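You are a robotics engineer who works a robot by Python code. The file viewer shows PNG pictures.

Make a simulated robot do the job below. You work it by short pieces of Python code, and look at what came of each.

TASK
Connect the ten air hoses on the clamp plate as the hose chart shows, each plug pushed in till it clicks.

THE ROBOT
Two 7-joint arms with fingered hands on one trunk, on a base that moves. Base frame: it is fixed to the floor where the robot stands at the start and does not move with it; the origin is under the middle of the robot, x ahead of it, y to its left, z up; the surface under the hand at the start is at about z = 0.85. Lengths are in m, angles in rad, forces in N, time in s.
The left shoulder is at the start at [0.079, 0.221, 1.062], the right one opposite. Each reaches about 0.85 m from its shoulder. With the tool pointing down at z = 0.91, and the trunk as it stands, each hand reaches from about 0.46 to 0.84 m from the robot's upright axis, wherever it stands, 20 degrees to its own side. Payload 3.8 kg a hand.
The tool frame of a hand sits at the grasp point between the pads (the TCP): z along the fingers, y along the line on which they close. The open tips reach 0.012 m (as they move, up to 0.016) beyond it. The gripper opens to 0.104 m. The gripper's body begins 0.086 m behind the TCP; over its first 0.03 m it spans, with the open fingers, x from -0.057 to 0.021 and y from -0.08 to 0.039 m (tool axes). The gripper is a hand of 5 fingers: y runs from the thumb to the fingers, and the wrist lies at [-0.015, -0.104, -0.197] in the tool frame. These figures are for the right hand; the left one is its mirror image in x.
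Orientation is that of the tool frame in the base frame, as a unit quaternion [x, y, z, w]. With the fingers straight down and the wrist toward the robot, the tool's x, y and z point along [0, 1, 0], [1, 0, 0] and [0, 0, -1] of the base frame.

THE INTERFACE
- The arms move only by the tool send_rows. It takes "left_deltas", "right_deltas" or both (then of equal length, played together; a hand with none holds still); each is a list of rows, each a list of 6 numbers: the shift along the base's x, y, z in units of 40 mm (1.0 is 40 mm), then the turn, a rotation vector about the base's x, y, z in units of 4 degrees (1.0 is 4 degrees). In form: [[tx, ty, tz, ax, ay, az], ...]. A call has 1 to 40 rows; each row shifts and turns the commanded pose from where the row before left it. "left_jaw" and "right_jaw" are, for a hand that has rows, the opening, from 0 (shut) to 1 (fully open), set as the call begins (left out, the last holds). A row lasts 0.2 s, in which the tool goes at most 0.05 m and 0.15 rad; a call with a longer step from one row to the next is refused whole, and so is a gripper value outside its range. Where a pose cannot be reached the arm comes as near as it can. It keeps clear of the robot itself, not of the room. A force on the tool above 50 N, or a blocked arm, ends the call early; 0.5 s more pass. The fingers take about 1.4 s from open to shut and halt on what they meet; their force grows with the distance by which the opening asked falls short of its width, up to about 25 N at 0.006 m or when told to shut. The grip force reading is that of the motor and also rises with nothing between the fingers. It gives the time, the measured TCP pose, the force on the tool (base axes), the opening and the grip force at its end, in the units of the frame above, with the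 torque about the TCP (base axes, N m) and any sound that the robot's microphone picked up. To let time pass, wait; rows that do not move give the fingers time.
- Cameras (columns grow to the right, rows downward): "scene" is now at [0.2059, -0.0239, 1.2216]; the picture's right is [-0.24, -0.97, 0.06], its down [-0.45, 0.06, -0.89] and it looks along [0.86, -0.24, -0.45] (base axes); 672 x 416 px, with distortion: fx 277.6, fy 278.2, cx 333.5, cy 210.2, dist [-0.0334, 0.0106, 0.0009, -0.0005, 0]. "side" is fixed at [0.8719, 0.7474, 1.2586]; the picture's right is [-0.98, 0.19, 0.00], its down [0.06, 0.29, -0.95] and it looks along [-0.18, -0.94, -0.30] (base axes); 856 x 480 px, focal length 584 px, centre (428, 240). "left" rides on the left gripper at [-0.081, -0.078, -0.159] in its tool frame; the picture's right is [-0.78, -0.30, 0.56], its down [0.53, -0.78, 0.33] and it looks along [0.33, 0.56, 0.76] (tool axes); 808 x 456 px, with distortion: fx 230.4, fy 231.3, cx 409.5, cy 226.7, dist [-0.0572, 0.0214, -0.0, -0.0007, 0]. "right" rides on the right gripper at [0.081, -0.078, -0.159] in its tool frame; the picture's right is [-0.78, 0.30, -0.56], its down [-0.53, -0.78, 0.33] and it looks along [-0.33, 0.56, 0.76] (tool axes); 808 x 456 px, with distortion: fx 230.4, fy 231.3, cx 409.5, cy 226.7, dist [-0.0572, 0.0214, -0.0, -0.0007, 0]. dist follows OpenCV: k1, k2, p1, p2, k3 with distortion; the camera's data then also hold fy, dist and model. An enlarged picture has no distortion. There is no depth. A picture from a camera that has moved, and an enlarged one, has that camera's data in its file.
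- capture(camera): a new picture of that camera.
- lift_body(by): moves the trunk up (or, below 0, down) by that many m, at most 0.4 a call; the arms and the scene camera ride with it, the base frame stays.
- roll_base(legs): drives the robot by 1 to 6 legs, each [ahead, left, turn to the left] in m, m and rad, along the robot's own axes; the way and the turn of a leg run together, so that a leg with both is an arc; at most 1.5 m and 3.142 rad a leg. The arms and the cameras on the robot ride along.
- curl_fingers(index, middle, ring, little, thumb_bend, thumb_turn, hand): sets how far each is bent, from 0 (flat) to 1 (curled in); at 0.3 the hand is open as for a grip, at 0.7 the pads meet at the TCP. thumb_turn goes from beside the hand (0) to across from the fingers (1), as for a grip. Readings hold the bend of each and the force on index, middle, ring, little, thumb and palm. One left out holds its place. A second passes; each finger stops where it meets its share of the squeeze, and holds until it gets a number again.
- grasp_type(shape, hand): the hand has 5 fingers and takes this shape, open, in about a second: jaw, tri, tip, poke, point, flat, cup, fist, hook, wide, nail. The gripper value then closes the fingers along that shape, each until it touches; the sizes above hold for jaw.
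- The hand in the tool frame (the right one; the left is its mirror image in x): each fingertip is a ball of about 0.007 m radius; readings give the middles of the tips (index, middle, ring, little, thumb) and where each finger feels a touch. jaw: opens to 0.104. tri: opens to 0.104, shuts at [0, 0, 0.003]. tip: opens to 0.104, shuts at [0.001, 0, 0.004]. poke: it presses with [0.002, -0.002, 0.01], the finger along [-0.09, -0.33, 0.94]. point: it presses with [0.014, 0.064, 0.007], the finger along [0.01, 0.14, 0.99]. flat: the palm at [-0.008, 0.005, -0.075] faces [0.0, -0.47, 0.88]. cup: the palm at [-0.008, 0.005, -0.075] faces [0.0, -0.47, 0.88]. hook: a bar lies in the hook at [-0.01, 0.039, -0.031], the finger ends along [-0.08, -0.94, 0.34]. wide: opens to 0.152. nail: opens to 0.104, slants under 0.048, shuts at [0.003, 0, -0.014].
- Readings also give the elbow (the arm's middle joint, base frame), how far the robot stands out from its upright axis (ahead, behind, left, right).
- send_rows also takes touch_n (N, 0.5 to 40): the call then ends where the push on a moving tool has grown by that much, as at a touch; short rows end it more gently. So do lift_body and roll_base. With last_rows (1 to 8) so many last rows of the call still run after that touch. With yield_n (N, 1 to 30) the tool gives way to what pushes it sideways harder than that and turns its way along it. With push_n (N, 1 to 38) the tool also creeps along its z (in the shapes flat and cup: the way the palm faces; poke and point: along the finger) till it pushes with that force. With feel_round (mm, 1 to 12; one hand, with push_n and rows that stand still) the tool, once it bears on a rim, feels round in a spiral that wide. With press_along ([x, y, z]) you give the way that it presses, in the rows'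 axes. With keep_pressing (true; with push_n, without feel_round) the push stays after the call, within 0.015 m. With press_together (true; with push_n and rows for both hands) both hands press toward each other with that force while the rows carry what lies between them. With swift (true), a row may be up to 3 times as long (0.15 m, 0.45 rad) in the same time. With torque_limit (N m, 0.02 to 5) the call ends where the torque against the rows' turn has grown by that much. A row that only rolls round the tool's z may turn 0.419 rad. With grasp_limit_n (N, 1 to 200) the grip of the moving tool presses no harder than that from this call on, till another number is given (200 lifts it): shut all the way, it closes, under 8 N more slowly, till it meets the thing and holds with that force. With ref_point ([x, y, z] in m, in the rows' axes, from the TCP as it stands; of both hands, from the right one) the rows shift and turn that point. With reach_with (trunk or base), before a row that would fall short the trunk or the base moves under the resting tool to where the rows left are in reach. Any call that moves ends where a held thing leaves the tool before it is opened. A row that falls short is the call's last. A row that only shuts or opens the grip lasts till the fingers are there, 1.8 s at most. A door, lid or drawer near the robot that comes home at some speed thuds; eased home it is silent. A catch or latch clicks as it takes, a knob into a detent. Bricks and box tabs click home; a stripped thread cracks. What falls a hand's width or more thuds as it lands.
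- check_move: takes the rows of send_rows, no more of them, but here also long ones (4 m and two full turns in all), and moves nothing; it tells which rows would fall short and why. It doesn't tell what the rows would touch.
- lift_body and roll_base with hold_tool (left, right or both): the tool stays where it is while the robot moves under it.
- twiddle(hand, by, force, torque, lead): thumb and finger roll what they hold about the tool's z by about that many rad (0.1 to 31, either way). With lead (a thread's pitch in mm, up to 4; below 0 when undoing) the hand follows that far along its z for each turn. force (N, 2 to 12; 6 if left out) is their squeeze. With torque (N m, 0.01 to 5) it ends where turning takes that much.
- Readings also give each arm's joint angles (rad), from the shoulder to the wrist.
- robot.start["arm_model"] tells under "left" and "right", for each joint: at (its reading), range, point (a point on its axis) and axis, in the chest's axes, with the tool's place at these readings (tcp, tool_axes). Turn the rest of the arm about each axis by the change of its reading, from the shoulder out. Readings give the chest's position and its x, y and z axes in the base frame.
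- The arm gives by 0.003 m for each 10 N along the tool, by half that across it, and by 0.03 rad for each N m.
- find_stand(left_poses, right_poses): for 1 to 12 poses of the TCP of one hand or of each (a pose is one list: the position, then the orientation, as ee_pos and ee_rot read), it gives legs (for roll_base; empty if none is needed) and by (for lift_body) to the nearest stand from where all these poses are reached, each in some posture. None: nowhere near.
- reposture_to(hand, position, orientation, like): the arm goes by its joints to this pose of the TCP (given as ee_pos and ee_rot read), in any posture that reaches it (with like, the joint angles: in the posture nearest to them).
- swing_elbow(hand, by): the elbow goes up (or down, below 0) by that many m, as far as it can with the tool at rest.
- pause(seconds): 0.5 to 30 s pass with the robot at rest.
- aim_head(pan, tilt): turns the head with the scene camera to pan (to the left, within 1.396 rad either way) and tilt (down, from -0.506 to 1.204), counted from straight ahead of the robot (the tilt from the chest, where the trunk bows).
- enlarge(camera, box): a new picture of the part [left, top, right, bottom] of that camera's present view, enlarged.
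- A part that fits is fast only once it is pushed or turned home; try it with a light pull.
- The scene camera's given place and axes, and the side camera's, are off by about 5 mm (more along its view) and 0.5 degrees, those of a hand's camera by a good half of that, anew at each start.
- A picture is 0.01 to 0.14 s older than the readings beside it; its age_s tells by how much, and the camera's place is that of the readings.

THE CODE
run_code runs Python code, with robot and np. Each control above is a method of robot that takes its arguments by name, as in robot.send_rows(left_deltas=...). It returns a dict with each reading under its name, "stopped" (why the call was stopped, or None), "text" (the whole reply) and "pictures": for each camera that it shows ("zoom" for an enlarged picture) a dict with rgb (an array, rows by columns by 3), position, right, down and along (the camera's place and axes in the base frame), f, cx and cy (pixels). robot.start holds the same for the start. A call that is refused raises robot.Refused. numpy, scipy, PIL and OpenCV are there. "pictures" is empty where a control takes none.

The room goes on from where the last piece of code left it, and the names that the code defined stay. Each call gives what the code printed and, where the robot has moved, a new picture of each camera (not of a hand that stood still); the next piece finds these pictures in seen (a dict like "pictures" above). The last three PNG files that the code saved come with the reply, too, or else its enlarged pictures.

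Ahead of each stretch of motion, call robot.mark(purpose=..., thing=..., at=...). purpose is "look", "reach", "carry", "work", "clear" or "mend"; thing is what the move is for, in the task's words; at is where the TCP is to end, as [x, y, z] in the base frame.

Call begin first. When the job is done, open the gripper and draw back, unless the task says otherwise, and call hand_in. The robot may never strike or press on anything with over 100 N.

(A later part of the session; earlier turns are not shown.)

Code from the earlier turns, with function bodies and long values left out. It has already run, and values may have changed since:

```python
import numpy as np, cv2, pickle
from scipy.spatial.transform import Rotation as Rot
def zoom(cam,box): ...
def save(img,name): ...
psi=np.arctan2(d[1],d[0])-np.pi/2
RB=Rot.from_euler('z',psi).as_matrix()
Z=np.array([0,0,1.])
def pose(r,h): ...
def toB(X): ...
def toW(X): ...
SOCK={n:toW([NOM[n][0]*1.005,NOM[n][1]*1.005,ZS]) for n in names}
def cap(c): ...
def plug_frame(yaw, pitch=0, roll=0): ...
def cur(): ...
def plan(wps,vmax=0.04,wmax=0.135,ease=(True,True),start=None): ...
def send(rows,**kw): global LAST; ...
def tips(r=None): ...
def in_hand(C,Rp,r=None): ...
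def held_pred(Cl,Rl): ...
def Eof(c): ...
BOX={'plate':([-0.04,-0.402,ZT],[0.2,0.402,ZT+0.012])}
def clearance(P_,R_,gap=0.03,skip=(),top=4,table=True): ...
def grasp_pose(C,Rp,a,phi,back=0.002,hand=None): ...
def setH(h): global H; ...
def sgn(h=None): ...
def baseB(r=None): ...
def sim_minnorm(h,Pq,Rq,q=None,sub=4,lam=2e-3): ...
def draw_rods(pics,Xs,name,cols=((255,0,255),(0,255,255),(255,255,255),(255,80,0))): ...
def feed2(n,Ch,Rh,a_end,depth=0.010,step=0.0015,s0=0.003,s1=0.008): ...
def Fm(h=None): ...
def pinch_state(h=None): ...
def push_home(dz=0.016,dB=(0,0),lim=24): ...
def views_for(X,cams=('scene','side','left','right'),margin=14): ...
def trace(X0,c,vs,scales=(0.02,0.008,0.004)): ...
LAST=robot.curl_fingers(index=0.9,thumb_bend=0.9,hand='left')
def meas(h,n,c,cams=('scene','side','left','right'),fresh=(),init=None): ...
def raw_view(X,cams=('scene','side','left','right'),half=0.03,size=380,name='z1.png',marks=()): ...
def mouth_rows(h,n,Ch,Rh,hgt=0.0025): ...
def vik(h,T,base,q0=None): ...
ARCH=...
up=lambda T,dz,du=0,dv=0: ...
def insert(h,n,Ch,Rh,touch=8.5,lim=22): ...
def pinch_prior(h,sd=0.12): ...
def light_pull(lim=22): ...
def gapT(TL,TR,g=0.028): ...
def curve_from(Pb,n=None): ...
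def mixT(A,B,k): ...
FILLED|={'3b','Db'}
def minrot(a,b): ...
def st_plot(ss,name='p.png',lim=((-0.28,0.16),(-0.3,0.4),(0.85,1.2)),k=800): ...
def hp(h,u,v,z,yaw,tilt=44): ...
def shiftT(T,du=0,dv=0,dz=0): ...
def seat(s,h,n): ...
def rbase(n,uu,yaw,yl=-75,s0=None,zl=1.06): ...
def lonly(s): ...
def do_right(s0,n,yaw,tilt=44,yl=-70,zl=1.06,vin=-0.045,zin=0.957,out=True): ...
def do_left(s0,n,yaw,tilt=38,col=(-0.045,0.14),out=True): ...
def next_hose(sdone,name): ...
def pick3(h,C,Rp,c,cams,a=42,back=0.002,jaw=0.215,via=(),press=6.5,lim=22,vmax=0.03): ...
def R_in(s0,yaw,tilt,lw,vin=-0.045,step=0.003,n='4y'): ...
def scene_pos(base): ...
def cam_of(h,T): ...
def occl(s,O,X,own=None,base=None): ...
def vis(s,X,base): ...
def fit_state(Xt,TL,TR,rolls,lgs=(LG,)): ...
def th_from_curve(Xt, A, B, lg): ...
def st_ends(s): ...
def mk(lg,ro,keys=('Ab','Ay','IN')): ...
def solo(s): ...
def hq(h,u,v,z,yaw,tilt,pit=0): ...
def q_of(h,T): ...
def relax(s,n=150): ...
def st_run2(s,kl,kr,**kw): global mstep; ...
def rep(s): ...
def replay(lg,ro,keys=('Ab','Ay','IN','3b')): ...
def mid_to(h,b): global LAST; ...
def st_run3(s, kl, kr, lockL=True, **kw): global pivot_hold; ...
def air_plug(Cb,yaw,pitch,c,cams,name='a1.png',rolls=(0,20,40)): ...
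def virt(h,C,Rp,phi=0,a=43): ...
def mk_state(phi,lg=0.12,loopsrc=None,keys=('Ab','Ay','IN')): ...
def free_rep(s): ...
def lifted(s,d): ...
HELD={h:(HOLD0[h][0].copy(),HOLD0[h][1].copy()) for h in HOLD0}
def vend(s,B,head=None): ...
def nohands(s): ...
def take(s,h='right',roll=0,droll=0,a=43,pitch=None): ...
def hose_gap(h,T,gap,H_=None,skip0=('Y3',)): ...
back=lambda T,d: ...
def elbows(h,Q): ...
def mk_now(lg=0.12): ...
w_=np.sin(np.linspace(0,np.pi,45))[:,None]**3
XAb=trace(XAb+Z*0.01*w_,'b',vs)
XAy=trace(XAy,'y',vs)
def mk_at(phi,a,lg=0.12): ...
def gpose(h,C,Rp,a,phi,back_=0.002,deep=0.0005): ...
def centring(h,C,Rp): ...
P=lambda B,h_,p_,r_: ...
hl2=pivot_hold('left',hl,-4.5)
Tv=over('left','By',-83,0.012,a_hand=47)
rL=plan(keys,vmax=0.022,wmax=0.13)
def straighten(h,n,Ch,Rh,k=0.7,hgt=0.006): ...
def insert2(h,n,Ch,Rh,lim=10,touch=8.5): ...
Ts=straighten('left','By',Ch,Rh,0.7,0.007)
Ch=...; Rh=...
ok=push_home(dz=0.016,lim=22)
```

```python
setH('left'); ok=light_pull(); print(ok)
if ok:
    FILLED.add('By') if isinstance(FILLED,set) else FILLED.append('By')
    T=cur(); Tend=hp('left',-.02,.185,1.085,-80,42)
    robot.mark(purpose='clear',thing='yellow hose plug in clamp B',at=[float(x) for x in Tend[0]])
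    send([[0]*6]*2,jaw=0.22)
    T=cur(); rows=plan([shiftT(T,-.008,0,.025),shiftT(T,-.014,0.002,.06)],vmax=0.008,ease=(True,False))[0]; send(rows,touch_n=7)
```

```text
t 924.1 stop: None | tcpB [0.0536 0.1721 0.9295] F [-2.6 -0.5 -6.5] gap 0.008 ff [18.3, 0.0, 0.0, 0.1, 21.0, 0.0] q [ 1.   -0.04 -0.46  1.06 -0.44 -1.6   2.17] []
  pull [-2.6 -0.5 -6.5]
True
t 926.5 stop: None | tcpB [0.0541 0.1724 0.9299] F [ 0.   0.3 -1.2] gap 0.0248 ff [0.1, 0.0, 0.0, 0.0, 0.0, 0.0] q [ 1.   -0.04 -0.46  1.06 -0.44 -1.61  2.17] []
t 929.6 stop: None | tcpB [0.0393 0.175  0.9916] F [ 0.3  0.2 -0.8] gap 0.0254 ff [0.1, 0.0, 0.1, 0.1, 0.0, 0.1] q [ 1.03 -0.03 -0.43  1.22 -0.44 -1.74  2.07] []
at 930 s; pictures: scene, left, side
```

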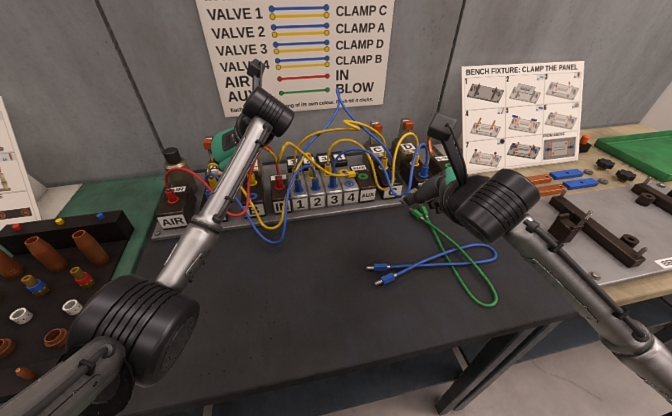

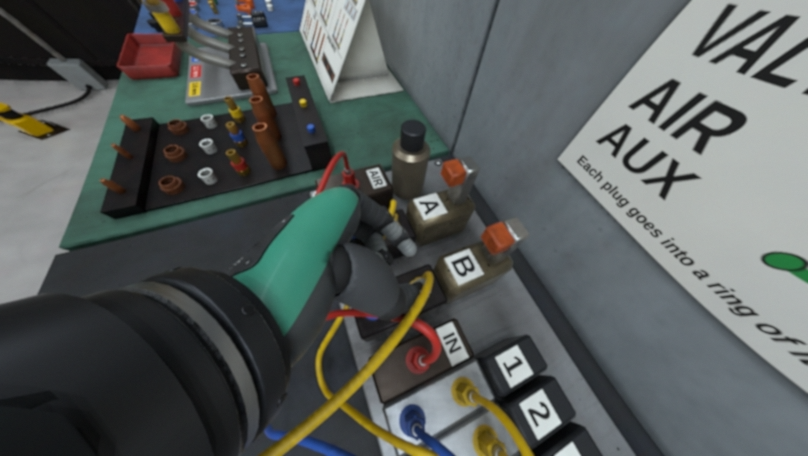

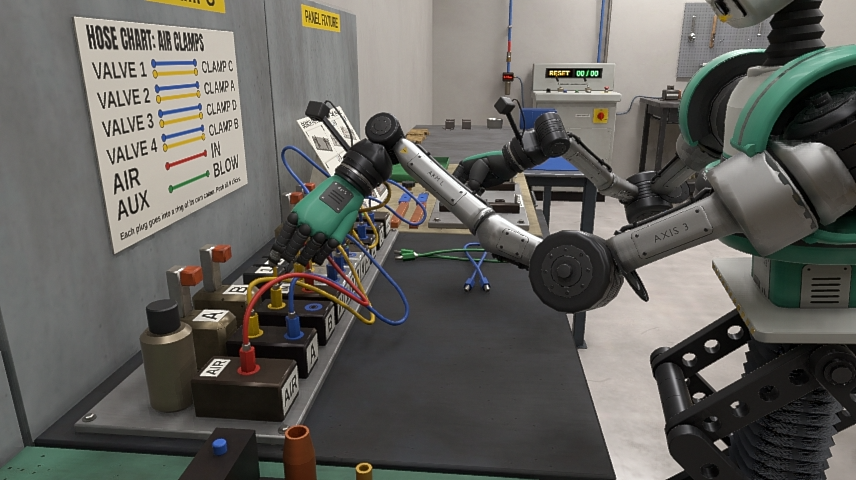

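```python
a=zoom('scene',[190,90,420,260]); save(a['rgb'],'a1.png')
save(cap('right')['rgb'],'a2.png'); a=zoom('side',[220,140,450,340]); save(a['rgb'],'a3.png')
```

```text
at 930 s; pictures: a1.png, a2.png, a3.png
```

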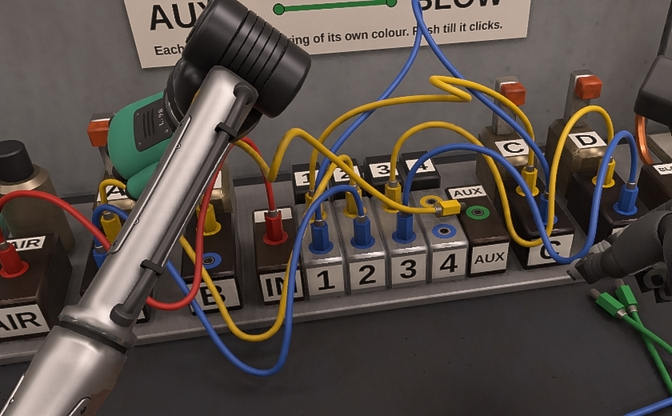

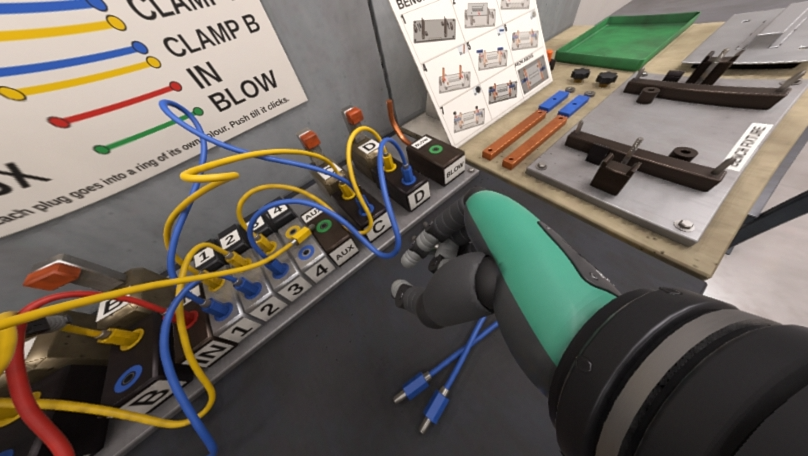

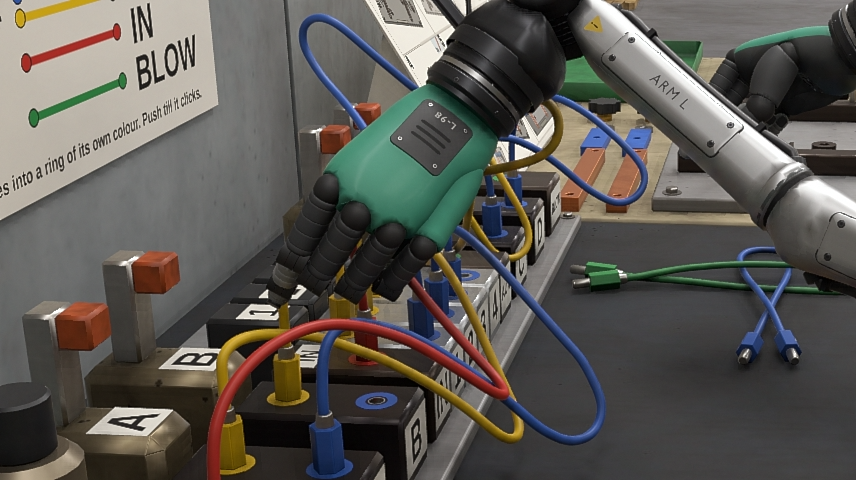

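```python
X0_=toW([.005,-.065,.925]); raw_view(X0_,cams=('scene','side','right'),half=0.05,size=460,name='a1.png')
CRp,RRp=air_plug([.01,-.068,.923],-70,-20,'y',('scene','right'),rolls=(0,30),name='a2.png')
print(toB(tips()))
```

```text
[ 0.0203 -0.0713  0.9213] yaw -54.4 pitch -8.8 roll 65.9 [27, 15] [-0.  -0.1  0.   0. ] 0.83
   [ 0.015  -0.0735  0.9231] yaw -29.7 pitch -10.6 roll 178.6 [22, 23] [-0.1 -0.1  0.2  0. ] 0.96
[[0.0439 0.1928 0.9866]
 [0.0389 0.1545 0.9911]]
at 930 s; pictures: a1.png, a2.png
```

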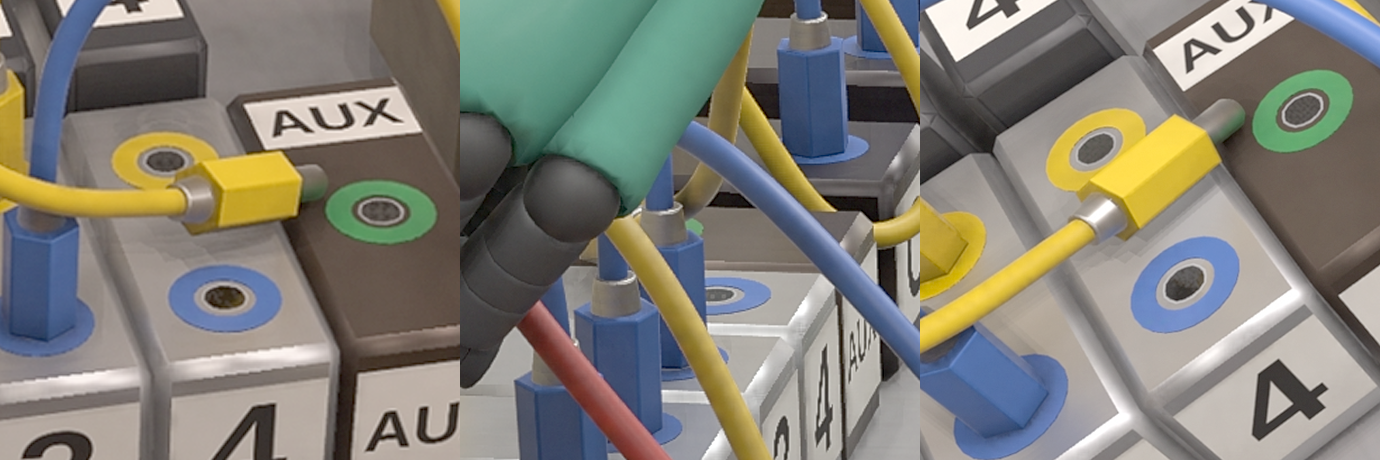

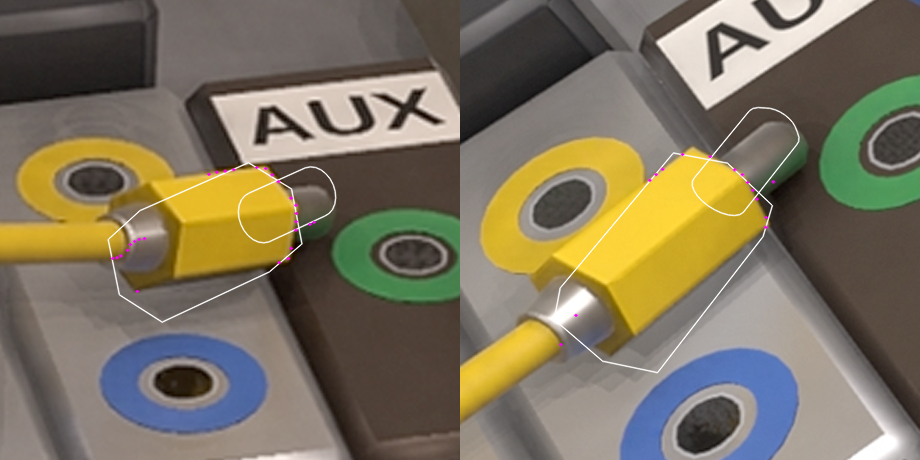

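```python
setH('left'); T=cur(); Tend=hp('left',-.08,.215,1.085,-66,44)
rows,Pq,Rq=plan([hp('left',.012,.178,1.012,-82,40),hp('left',-.025,.195,1.05,-76,42),Tend],vmax=0.014); Q=sim_minnorm('left',Pq,Rq); print(Q[:,5].min(),len(rows))
send(rows+[[0]*6]*2)
a=zoom('scene',[190,90,420,260]); save(a['rgb'],'a1.png'); a=zoom('side',[220,140,450,340]); save(a['rgb'],'a3.png')
```

```text
-1.9657038270516765 14
t 932.9 stop: None | tcpB [-0.0817  0.2164  1.0883] F [-0.5  0.1 -0.1] gap 0.0245 ff [0.0, 0.0, 0.0, 0.0, 0.0, 0.0] q [ 0.8   0.22 -0.41  2.06 -0.31 -1.97  1.7 ] []
at 933 s; pictures: scene, left, side, a1.png, a3.png
```

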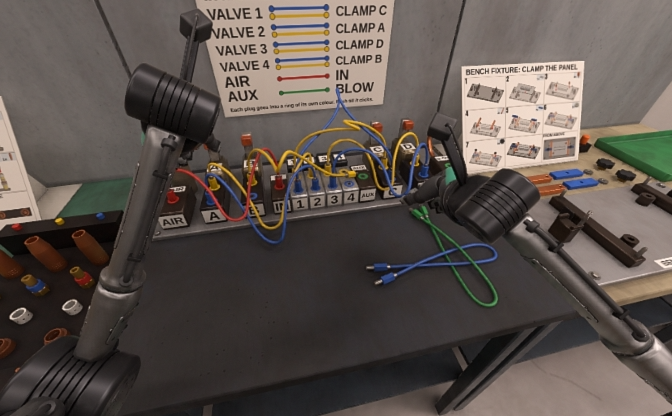

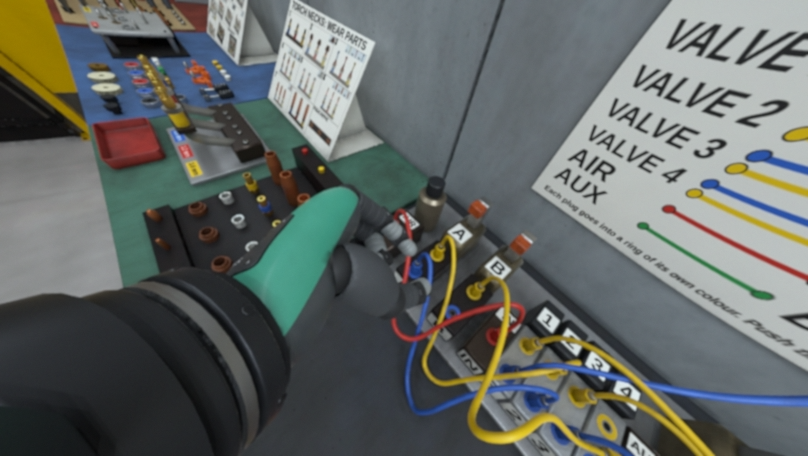

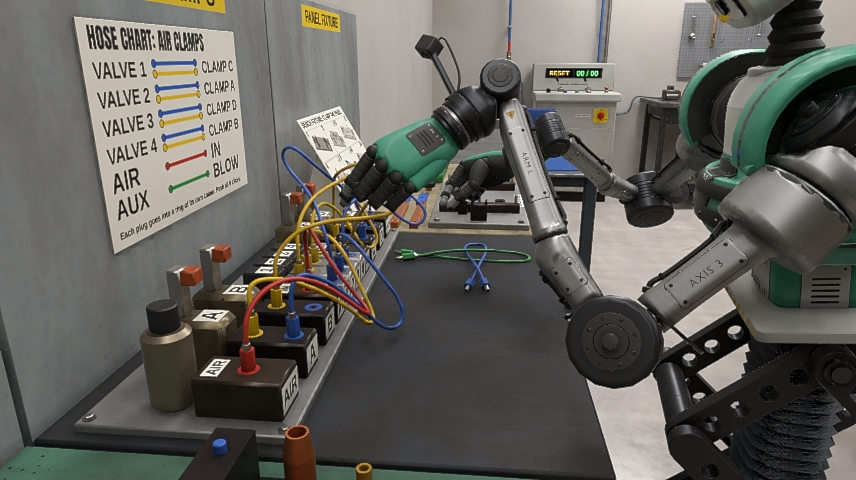

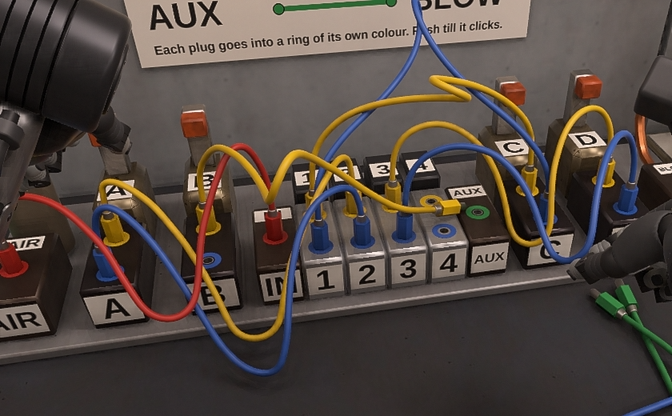

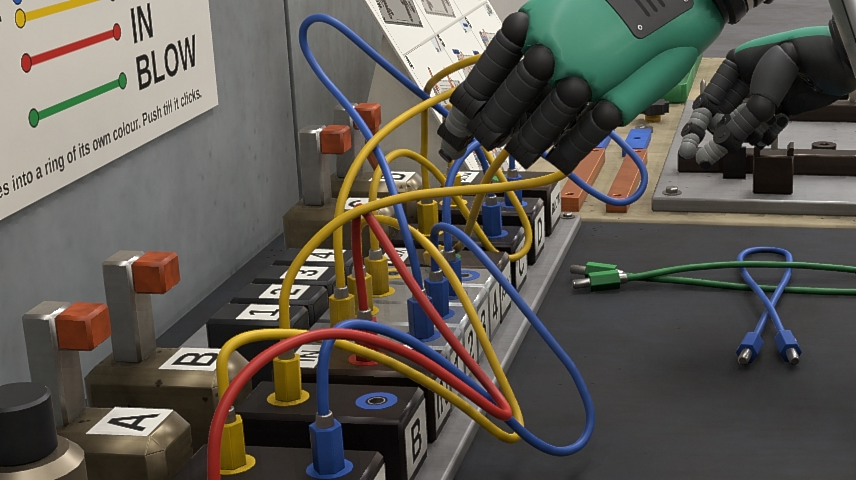

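```python
CRp,RRp=air_plug([.02,-.07,.922],-60,-15,'y',('scene','right','left'),rolls=(0,30),name='a2.png')
B_=toB(CRp-RRp[:,2]*0.013)
gY=curve_from([[.055,.172,.937],[.048,.168,.985],[.01,.15,1.02],[-.05,.13,1.04],[-.11,.11,1.055],[-.12,.085,1.075],[-.085,.055,1.05],[-.04,.02,.99],[-.01,-.02,.945],B_],n=45)
gIN=curve_from([[.025,.352,.938],[.02,.34,.975],[-.01,.305,.99],[-.05,.27,.96],[-.08,.24,.925],[-.085,.21,.915],[-.06,.185,.95],[-.025,.16,1.0],[.005,.135,1.018],[.025,.11,.985],[.025,.106,.938]],n=45)
vs=views_for(np.vstack([gY,gIN,XAb,XAy]),cams=('scene','side','left','right'))
XY=trace(gY,'y',vs); XIN=trace(gIN,'r',vs); XAb=trace(XAb-Z*0.02*w_,'b',vs); XAy=trace(XAy-Z*0.025*w_,'y',vs)
draw_rods(vs,[XY,XIN,XAb,XAy],'a1.png'); NOW={'Y3':XY,'IN':XIN,'Ab':XAb,'Ay':XAy}
for X in (XY,XIN,XAb,XAy): print(toB(X)[::4].round(3).tolist())
```

```text
[ 0.0235 -0.0711  0.9221] yaw -61.3 pitch -18.6 roll 25.4 [56, 75] [ 0.3 -0.1 -0.2  0.2] 0.64
   [ 0.0235 -0.0711  0.9221] yaw -61.2 pitch -18.7 roll 25.7 [56, 76] [ 0.3 -0.1 -0.2  0.2] 0.66
length 0.532
length 0.500
[[0.055, 0.172, 0.937], [0.051, 0.165, 0.984], [0.025, 0.148, 1.016], [-0.014, 0.126, 1.027], [-0.058, 0.111, 1.029], [-0.103, 0.104, 1.036], [-0.103, 0.081, 1.055], [-0.062, 0.06, 1.038], [-0.039, 0.035, 1.007], [-0.025, 0.005, 0.976], [-0.005, -0.025, 0.946], [0.018, -0.06, 0.926]]
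[[0.025, 0.352, 0.938], [0.021, 0.329, 0.982], [-0.004, 0.292, 0.999], [-0.034, 0.257, 0.983], [-0.065, 0.235, 0.953], [-0.085, 0.206, 0.92], [-0.065, 0.176, 0.932], [-0.036, 0.167, 0.967], [-0.009, 0.151, 1.0], [0.017, 0.126, 1.02], [0.028, 0.107, 0.983], [0.025, 0.106, 0.938]]
[[-0.0, 0.262, 0.937], [-0.004, 0.252, 0.981], [-0.027, 0.218, 0.976], [-0.054, 0.195, 0.944], [-0.081, 0.176, 0.908], [-0.104, 0.152, 0.874], [-0.123, 0.115, 0.882], [-0.099, 0.101, 0.92], [-0.068, 0.091, 0.955], [-0.036, 0.068, 0.982], [-0.007, 0.035, 0.978], [-0.0, 0.02, 0.937]]
[[0.055, 0.262, 0.937], [0.047, 0.25, 0.978], [0.018, 0.217, 0.974], [-0.009, 0.19, 0.946], [-0.041, 0.17, 0.918], [-0.07, 0.157, 0.885], [-0.075, 0.116, 0.883], [-0.052, 0.1, 0.921], [-0.027, 0.076, 0.955], [0.006, 0.053, 0.983], [0.045, 0.03, 0.98], [0.055, 0.021, 0.937]]
at 933 s; pictures: a2.png, a1.png
```

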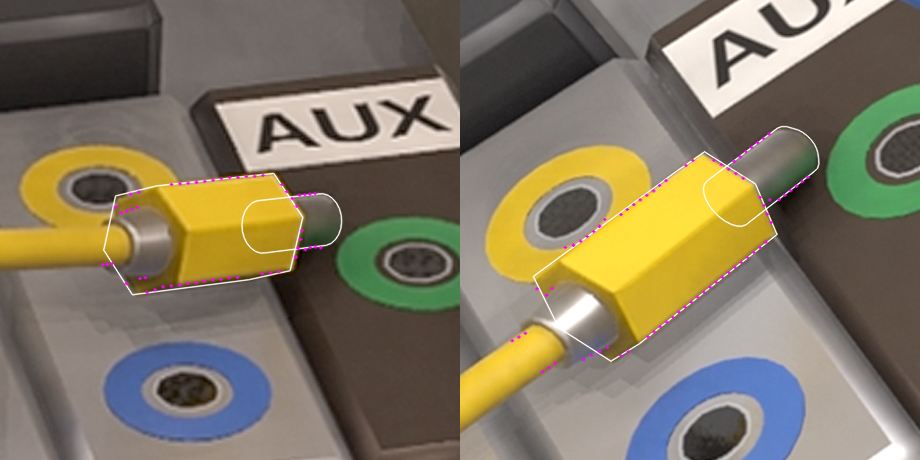

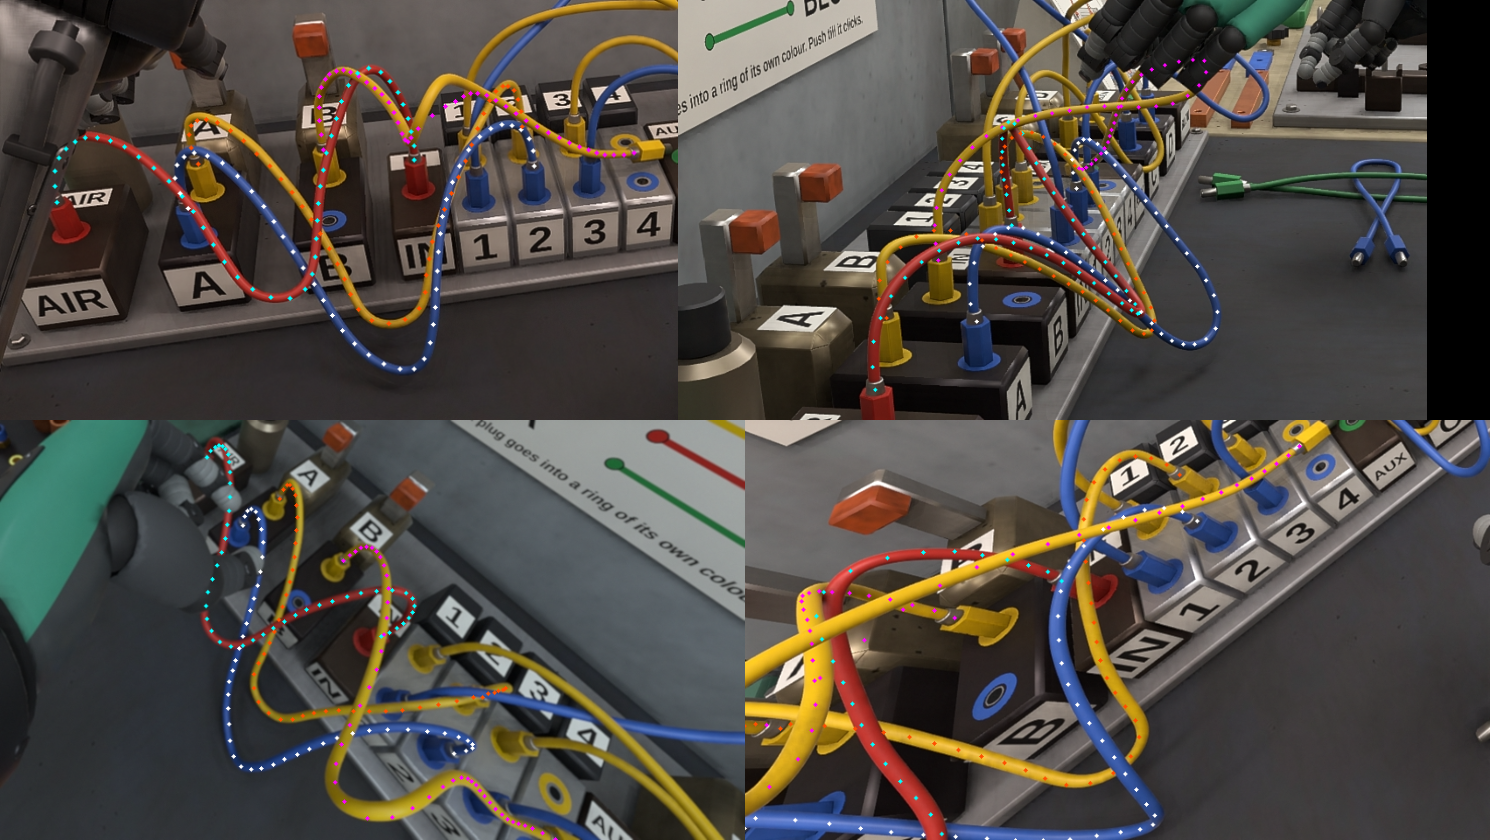

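```python
gY=curve_from([[.055,.172,.937],[.051,.165,.984],[.025,.148,1.016],[-.014,.128,1.03],[-.06,.115,1.04],[-.11,.11,1.055],[-.112,.085,1.08],[-.075,.065,1.06],[-.045,.04,1.015],[-.025,.005,.972],[-.005,-.025,.943],B_],n=45)
vs=views_for(np.vstack([gY,ARCH['3b'],ARCH['3y']]),cams=('scene','side','left','right'))
XY=trace(gY,'y',vs,scales=(0.008,0.004)); X3b_=trace(ARCH['3b'],'b',vs,scales=(0.008,0.004)); X3y_=trace(ARCH['3y'],'y',vs,scales=(0.008,0.004))
draw_rods(vs,[XY,X3b_,X3y_],'a1.png'); NOW.update({'Y3':XY,'3b':X3b_,'3y':X3y_,'1y':ARCH['1y']})
for X in (XY,X3b_,X3y_): print(toB(X)[::4].round(3).tolist())
print(toB(XY)[-8:].round(4).tolist()); print({k:np.round(v,4).tolist() for k,v in BOX.items() if k in('valves','AUX','plate')})
print('flats',[(ph,round(min(np.degrees(np.arccos(abs((RRp@[np.sin(t),np.cos(t),0])@grasp_pose(CRp,RRp,50,ph,0.002,'right')[1][:,1]))) for t in np.radians([0,60,120])))) for ph in (50,55,60,65)])
```

```text
length 0.541
[[0.055, 0.172, 0.937], [0.051, 0.165, 0.984], [0.023, 0.147, 1.018], [-0.017, 0.126, 1.027], [-0.061, 0.11, 1.029], [-0.106, 0.103, 1.038], [-0.097, 0.082, 1.065], [-0.061, 0.063, 1.041], [-0.04, 0.036, 1.008], [-0.025, 0.006, 0.976], [-0.006, -0.025, 0.947], [0.018, -0.06, 0.926]]
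[[-0.0, -0.021, 0.938], [0.001, -0.029, 0.982], [-0.008, -0.065, 1.011], [-0.035, -0.106, 1.003], [-0.073, -0.124, 0.979], [-0.113, -0.13, 0.954], [-0.126, -0.156, 0.982], [-0.086, -0.175, 0.988], [-0.044, -0.197, 0.976], [-0.004, -0.224, 0.988], [0.015, -0.258, 0.977], [0.0, -0.262, 0.938]]
[[0.055, -0.02, 0.938], [0.058, -0.028, 0.983], [0.048, -0.065, 1.006], [0.035, -0.102, 0.984], [0.016, -0.126, 0.95], [-0.011, -0.132, 0.909], [-0.032, -0.162, 0.915], [-0.012, -0.167, 0.956], [0.015, -0.183, 0.993], [0.043, -0.217, 1.01], [0.058, -0.252, 0.984], [0.056, -0.262, 0.938]]
[[-0.0213, -0.0025, 0.9686], [-0.0168, -0.0103, 0.9611], [-0.0115, -0.0177, 0.9537], [-0.0056, -0.0252, 0.9466], [0.0006, -0.0329, 0.9401], [0.0068, -0.0412, 0.9343], [0.0126, -0.0503, 0.9297], [0.0176, -0.0603, 0.9262]]
{'plate': [[-0.038, -0.402, 0.8488], [0.215, 0.402, 0.8608]], 'valves': [[-0.025, -0.126, 0.8488], [0.078, 0.126, 0.9108]]}
flats [(50, 5), (55, 0), (60, 5), (65, 10)]
at 933 s; pictures: a1.png
```

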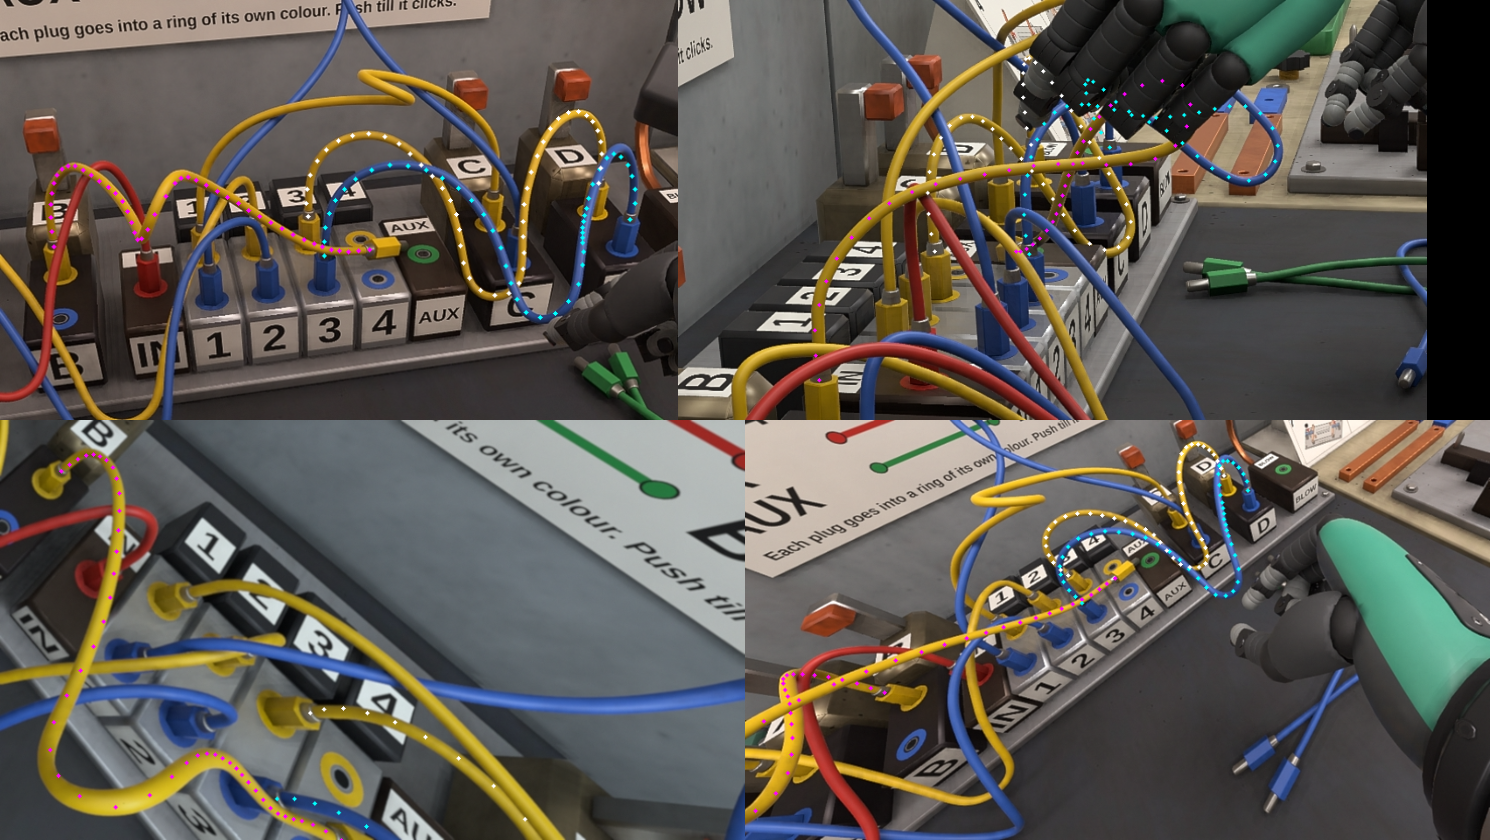

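```python
Hp=toW([.0100,-.0462,.9315]); Rh_=plug_frame(psi+np.radians(-59),np.radians(-23),0)
OTH={k:NOW[k] for k in ('3b','3y','Ab','Ay','1y')}
for phi in (45,55):
    for a in (50,62):
        T=gpose('right',Hp,Rh_,a,phi,0.0,0.0003); setH('right'); print(phi,a,clearance(*T,0.013,top=3),hose_gap('right',T,0.013,OTH),vik('right',T,baseB())[0].round(2))
Ce=toW([-.026,-.082,.9225]); Re=plug_frame(psi+np.radians(-65),np.radians(-20),0)
for a in (48,55):
    T=gpose('right',Ce,Re,a,55); print('edge',a,clearance(*T,0.023,top=3),hose_gap('right',T,0.023,OTH),vik('right',T,baseB())[0].round(2))
```

```text
45 50 [(0.0037, 'valves', 'thT'), (0.0088, 'plug3b', 'idx0'), (0.023, 'plug3y', 'idxT')] {'3b': (-11, 'Rmid'), '3y': (30, 'Rlit'), 'Ab': (48, 'Ridx'), 'Ay': (63, 'Ridx'), '1y': (26, 'Rmid')} [ 0.92  0.45 -0.97  1.5  -0.2  -0.68  0.98]
45 62 [(0.0037, 'valves', 'thT'), (0.0106, 'plug3b', 'idx0'), (0.023, 'plug3y', 'idxT')] {'3b': (-11, 'Rring'), '3y': (19, 'Rlit'), 'Ab': (54, 'Ridx'), 'Ay': (63, 'Ridx'), '1y': (25, 'RpalmI')} [ 0.93  0.52 -0.95  1.47  0.06 -0.46  0.92]
55 50 [(0.0022, 'valves', 'thT'), (0.007, 'plug3b', 'th0'), (0.0248, 'plug3y', 'idxT')] {'3b': (-6, 'Ridx'), '3y': (34, 'Ridx'), 'Ab': (51, 'Ridx'), 'Ay': (65, 'Ridx'), '1y': (35, 'Rmid')} [ 0.81  0.4  -0.91  1.49 -0.55 -0.66  1.27]
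55 62 [(0.0021, 'valves', 'thT'), (0.0094, 'plug3b', 'th0'), (0.0247, 'plug3y', 'idxT')] {'3b': (-7, 'Rlit'), '3y': (26, 'Rlit'), 'Ab': (56, 'Ridx'), 'Ay': (65, 'Ridx'), '1y': (34, 'Ridx')} [ 0.78  0.44 -0.82  1.47 -0.4  -0.4   1.24]
edge 48 [(0.0065, 'valves', 'thT'), (0.0397, 'plate', 'thT'), (0.0404, 'plug3b', 'idx1')] {'3b': (-4, 'Rlit'), '3y': (41, 'Ridx'), 'Ab': (85, 'Ridx'), 'Ay': (112, 'Ridx'), '1y': (56, 'Rmid')} [ 0.69  0.45 -0.88  1.63 -0.69 -0.82  1.27]
edge 55 [(0.0065, 'valves', 'thT'), (0.0397, 'plate', 'thT'), (0.0423, 'plug3b', 'idx1')] {'3b': (-10, 'Rlit'), '3y': (41, 'Ridx'), 'Ab': (88, 'Ridx'), 'Ay': (112, 'Ridx'), '1y': (56, 'Ridx')} [ 0.66  0.49 -0.82  1.65 -0.63 -0.67  1.3 ]
at 933 s; pictures: none, as the robot has not moved
```

```python
TH=gpose('right',Hp,Rh_,50,48,0.0,0.0); TH=up(TH,0.0005); TR0=pose(LAST,'right'); pre=shiftT(TH,-.022,0.001,.006)
kr=[shiftT(mixT(TR0,pre,0.15),-.02,.035,-.005),shiftT(mixT(TR0,pre,0.6),-.035,.035,-.005),shiftT(TH,-.06,0.004,.014),pre]
setH('right'); rR=plan(kr,vmax=0.022,wmax=0.125); Q=sim_minnorm('right',rR[1],rR[2]); e,w=elbows('right',Q); print(len(rR[0]),Q[-1].round(2),Q[:,3].max(),e[-1].round(3),w[-1].round(3))
g=[hose_gap('right',T,0.015,NOW,skip0=()) for T in zip(rR[1],rR[2])]
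for k in NOW: print('   ',k,[x[k][0] for x in g],g[-1][k])
print(min(gapT(pose(LAST,'left'),T,0.015) for T in zip(rR[1],rR[2])),clearance(*pre,0.015,top=3))
```

```text
16 [ 0.97  0.55 -1.11  1.62 -0.29 -0.76  1.21] 2.296346893013095 [-0.481 -0.269  1.011] [-0.225 -0.062  1.013]
    Y3 [184, 174, 160, 149, 136, 120, 104, 89, 77, 64, 51, 39, 28, 14, 5, 3] (3, 'Ridx')
    IN [290, 279, 265, 255, 241, 226, 210, 196, 186, 176, 166, 158, 150, 142, 137, 136] (136, 'Ridx')
    Ab [216, 206, 190, 178, 166, 152, 136, 121, 109, 97, 85, 74, 65, 55, 52, 51] (51, 'Ridx')
    Ay [233, 221, 206, 196, 183, 168, 153, 140, 130, 121, 112, 103, 94, 84, 78, 75] (75, 'Ridx')
    3b [36, 41, 50, 51, 52, 50, 44, 40, 38, 38, 32, 28, 25, 16, 9, 4] (4, 'Ridx')
    3y [146, 148, 151, 151, 148, 143, 136, 128, 120, 111, 103, 97, 87, 70, 57, 51] (51, 'Rmid')
    1y [144, 137, 128, 120, 109, 97, 84, 72, 63, 54, 47, 41, 36, 34, 33, 31] (31, 'Rmid')
(0.127, 'wristE', 'camE') [(0.0076, 'plug3b', 'idxT'), (0.0092, 'valves', 'thT'), (0.043, 'plug3y', 'idxT')]
at 933 s; pictures: none, as the robot has not moved
```

```python
robot.mark(purpose='mend',thing='yellow hose valve 4 - clamp B: shift its free plug to where it can be pinched',at=[float(x) for x in TH[0]])
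setH('right'); send(rR[0]+[[0]*6]*2,jaw=0.145); print((cur()[0]-pre[0])@RB)
C2,R2=air_plug(toB(CRp),-61.3,-18.6,'y',('scene','right','left'),rolls=(25,))
raw_view(Hp,cams=('scene','side','left','right'),half=0.035,size=400,name='a2.png',marks=list(tips())+[Hp])
```

```text
t 936.7 stop: None | tcpB [-0.0136 -0.044   0.9406] F [-0.4 -0.1  0.2] gap 0.0163 ff [0.1, 0.1, 0.0, 0.0, 0.1, 0.0] q [ 0.95  0.54 -1.08  1.62 -0.29 -0.76  1.18] []
[0.0008 0.0013 0.    ]
   [ 0.0259 -0.0702  0.9232] yaw -53.9 pitch -16.8 roll 17.5 [3, 39] [-0.  -0.2 -0.1  0.2] 0.64
at 937 s; pictures: scene, right, side, a1.png, a2.png
```

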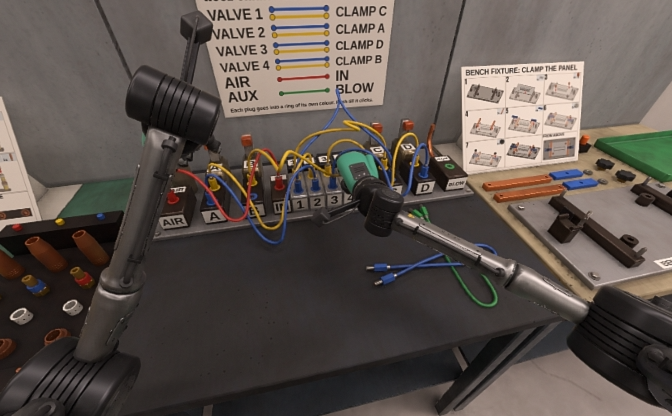

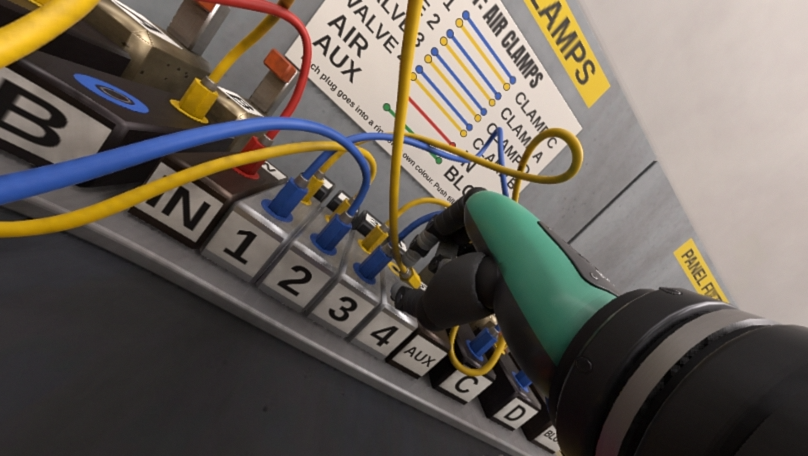

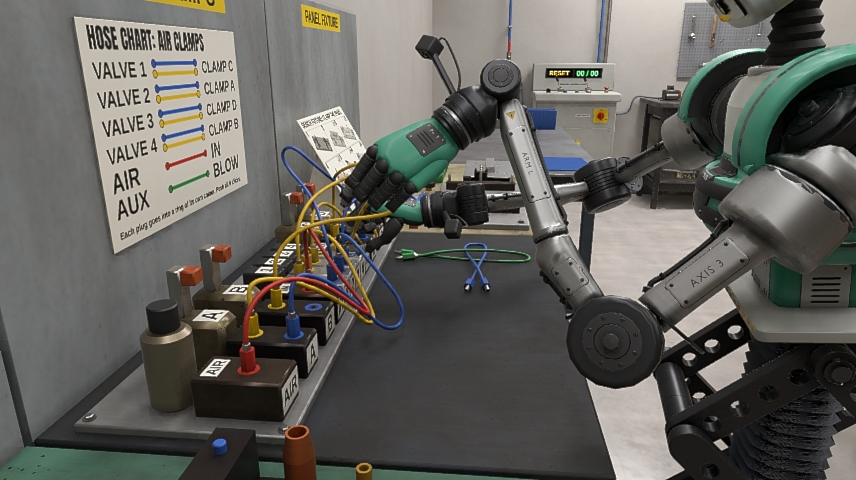

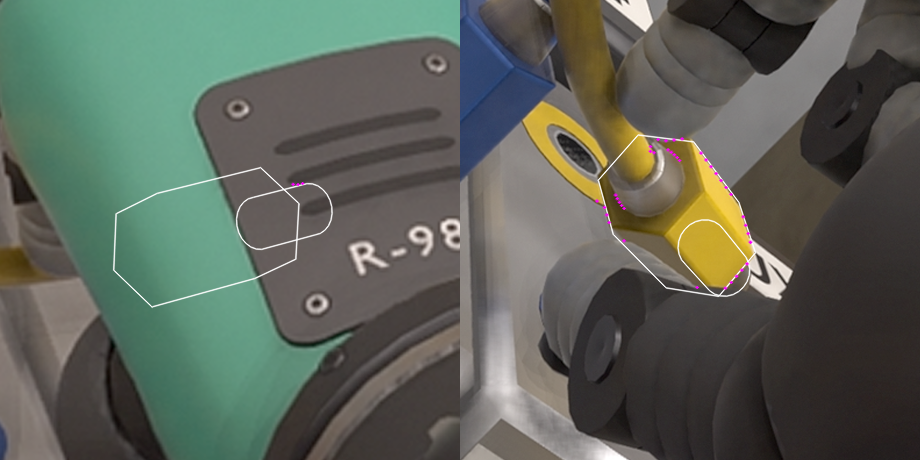

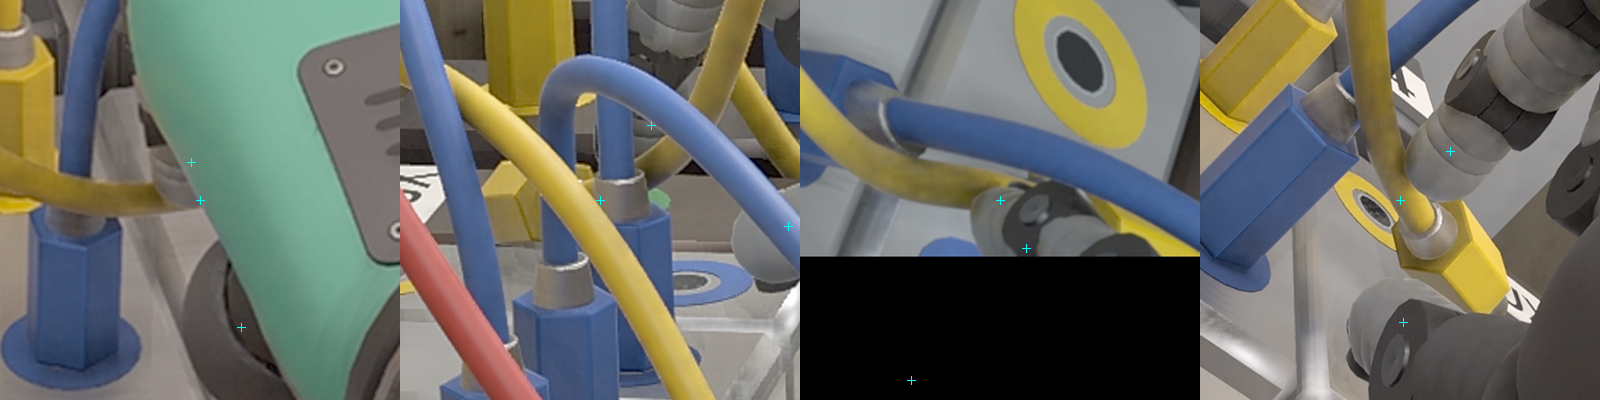

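```python
setH('right'); TH2=shiftT(TH,0,-.001,0); rows=plan([shiftT(TH2,-.007,0,.0035),TH2],vmax=0.006)[0]; send(rows+[[0]*6]*2,touch_n=4); print((cur()[0]-TH2[0])@RB,toB(tips()))
raw_view(Hp,cams=('scene','left','right'),half=0.03,size=460,name='a2.png',marks=list(tips())+[tips().mean(0)])
```

```text
t 938.6 stop: None | tcpB [ 0.0076 -0.0495  0.9349] F [-0.  -0.2 -0.4] gap 0.017 ff [0.0, 0.0, 0.1, 0.2, 0.0, 0.1] q [ 0.98  0.5  -1.09  1.51 -0.29 -0.7   1.21] []
[-0.     -0.0022  0.0003] [[ 0.0203 -0.0488  0.9408]
 [-0.0023 -0.0509  0.9221]]
at 939 s; pictures: scene, right, side, a2.png
```

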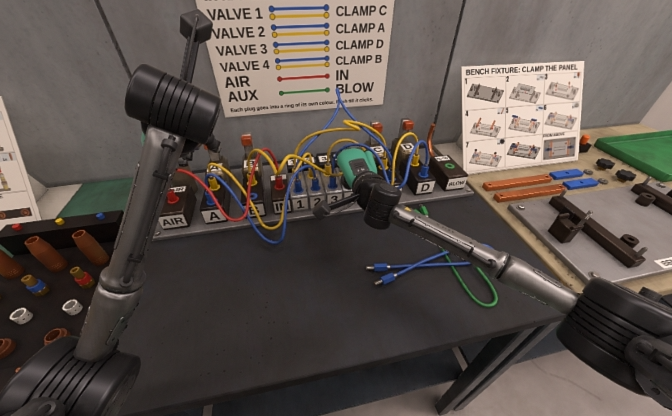

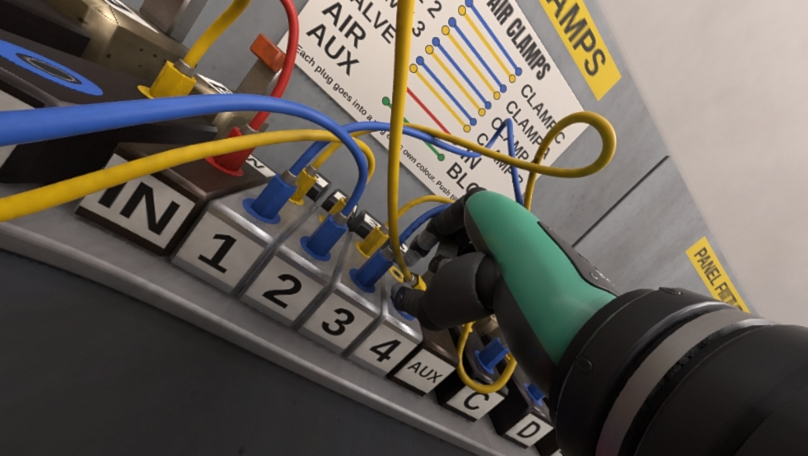

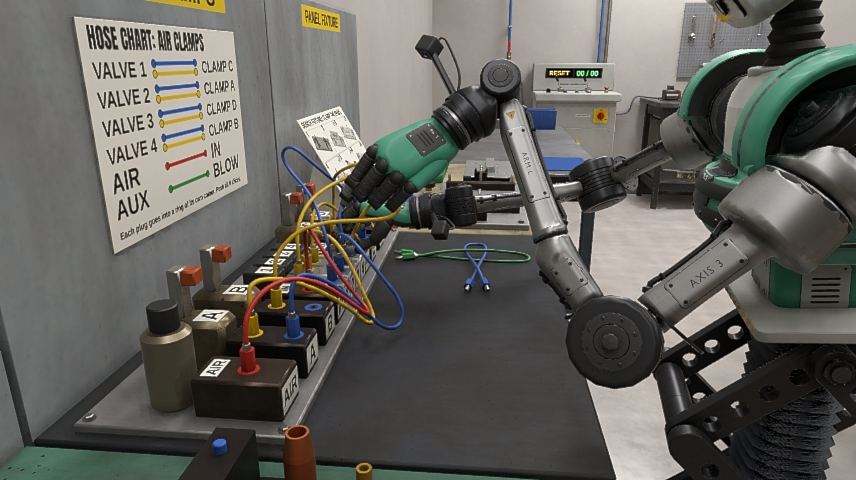

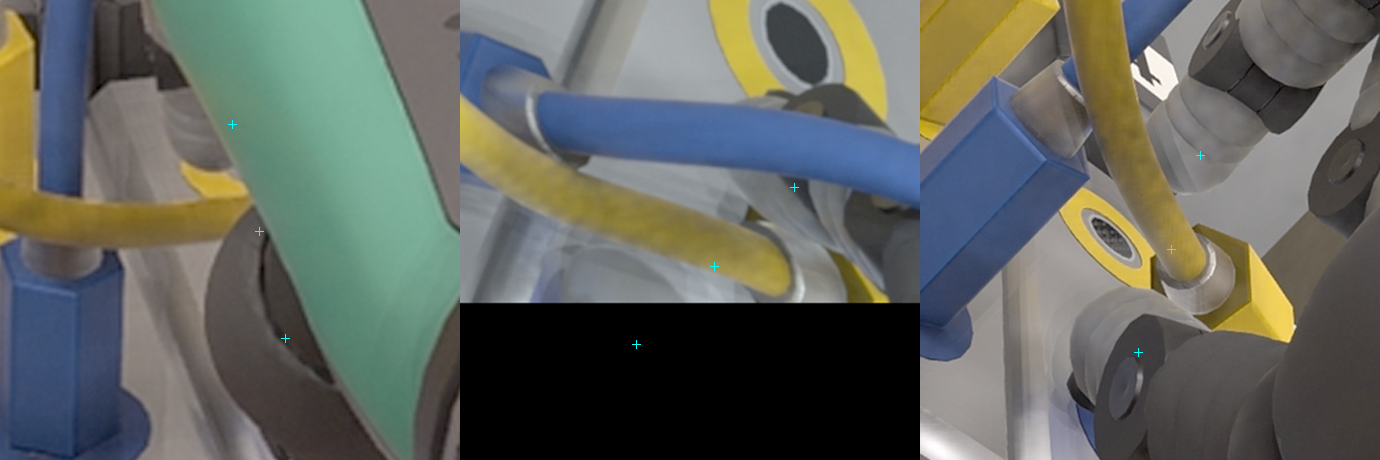

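```python
setH('right'); send([[0]*6]*6,jaw=0.0,grasp_limit_n=7); pinch_state(); f=np.array(LAST['right_fingertips']); dy=f[0,1]-f[4,1]
if 0.011<dy<0.024 and LAST['right_finger forces'][0]>2:
    T=cur(); send(plan([shiftT(T,-.02,-.004,.003),shiftT(T,-.047,-.008,.001)],vmax=0.009)[0]+[[0]*6]*2,jaw=0.0,grasp_limit_n=7); pinch_state()
Xc=toW([-.024,-.079,.922]); raw_view(Xc,cams=('scene','side','left','right'),half=0.04,size=400,name='a2.png',marks=[tips().mean(0),Xc])
```

```text
t 940.9 stop: None | tcpB [ 0.0075 -0.0495  0.9351] F [-0.1 -0.2  0.4] gap 0.0 ff [0.0, 0.0, 0.1, 0.0, 0.0, 0.1] q [ 0.98  0.5  -1.09  1.51 -0.29 -0.7   1.21] []
   right pinch: tips dx 0.0014 dy 0.0150 dz 0.0005 force 0.0 0.0
at 941 s; pictures: scene, right, side, a2.png
```

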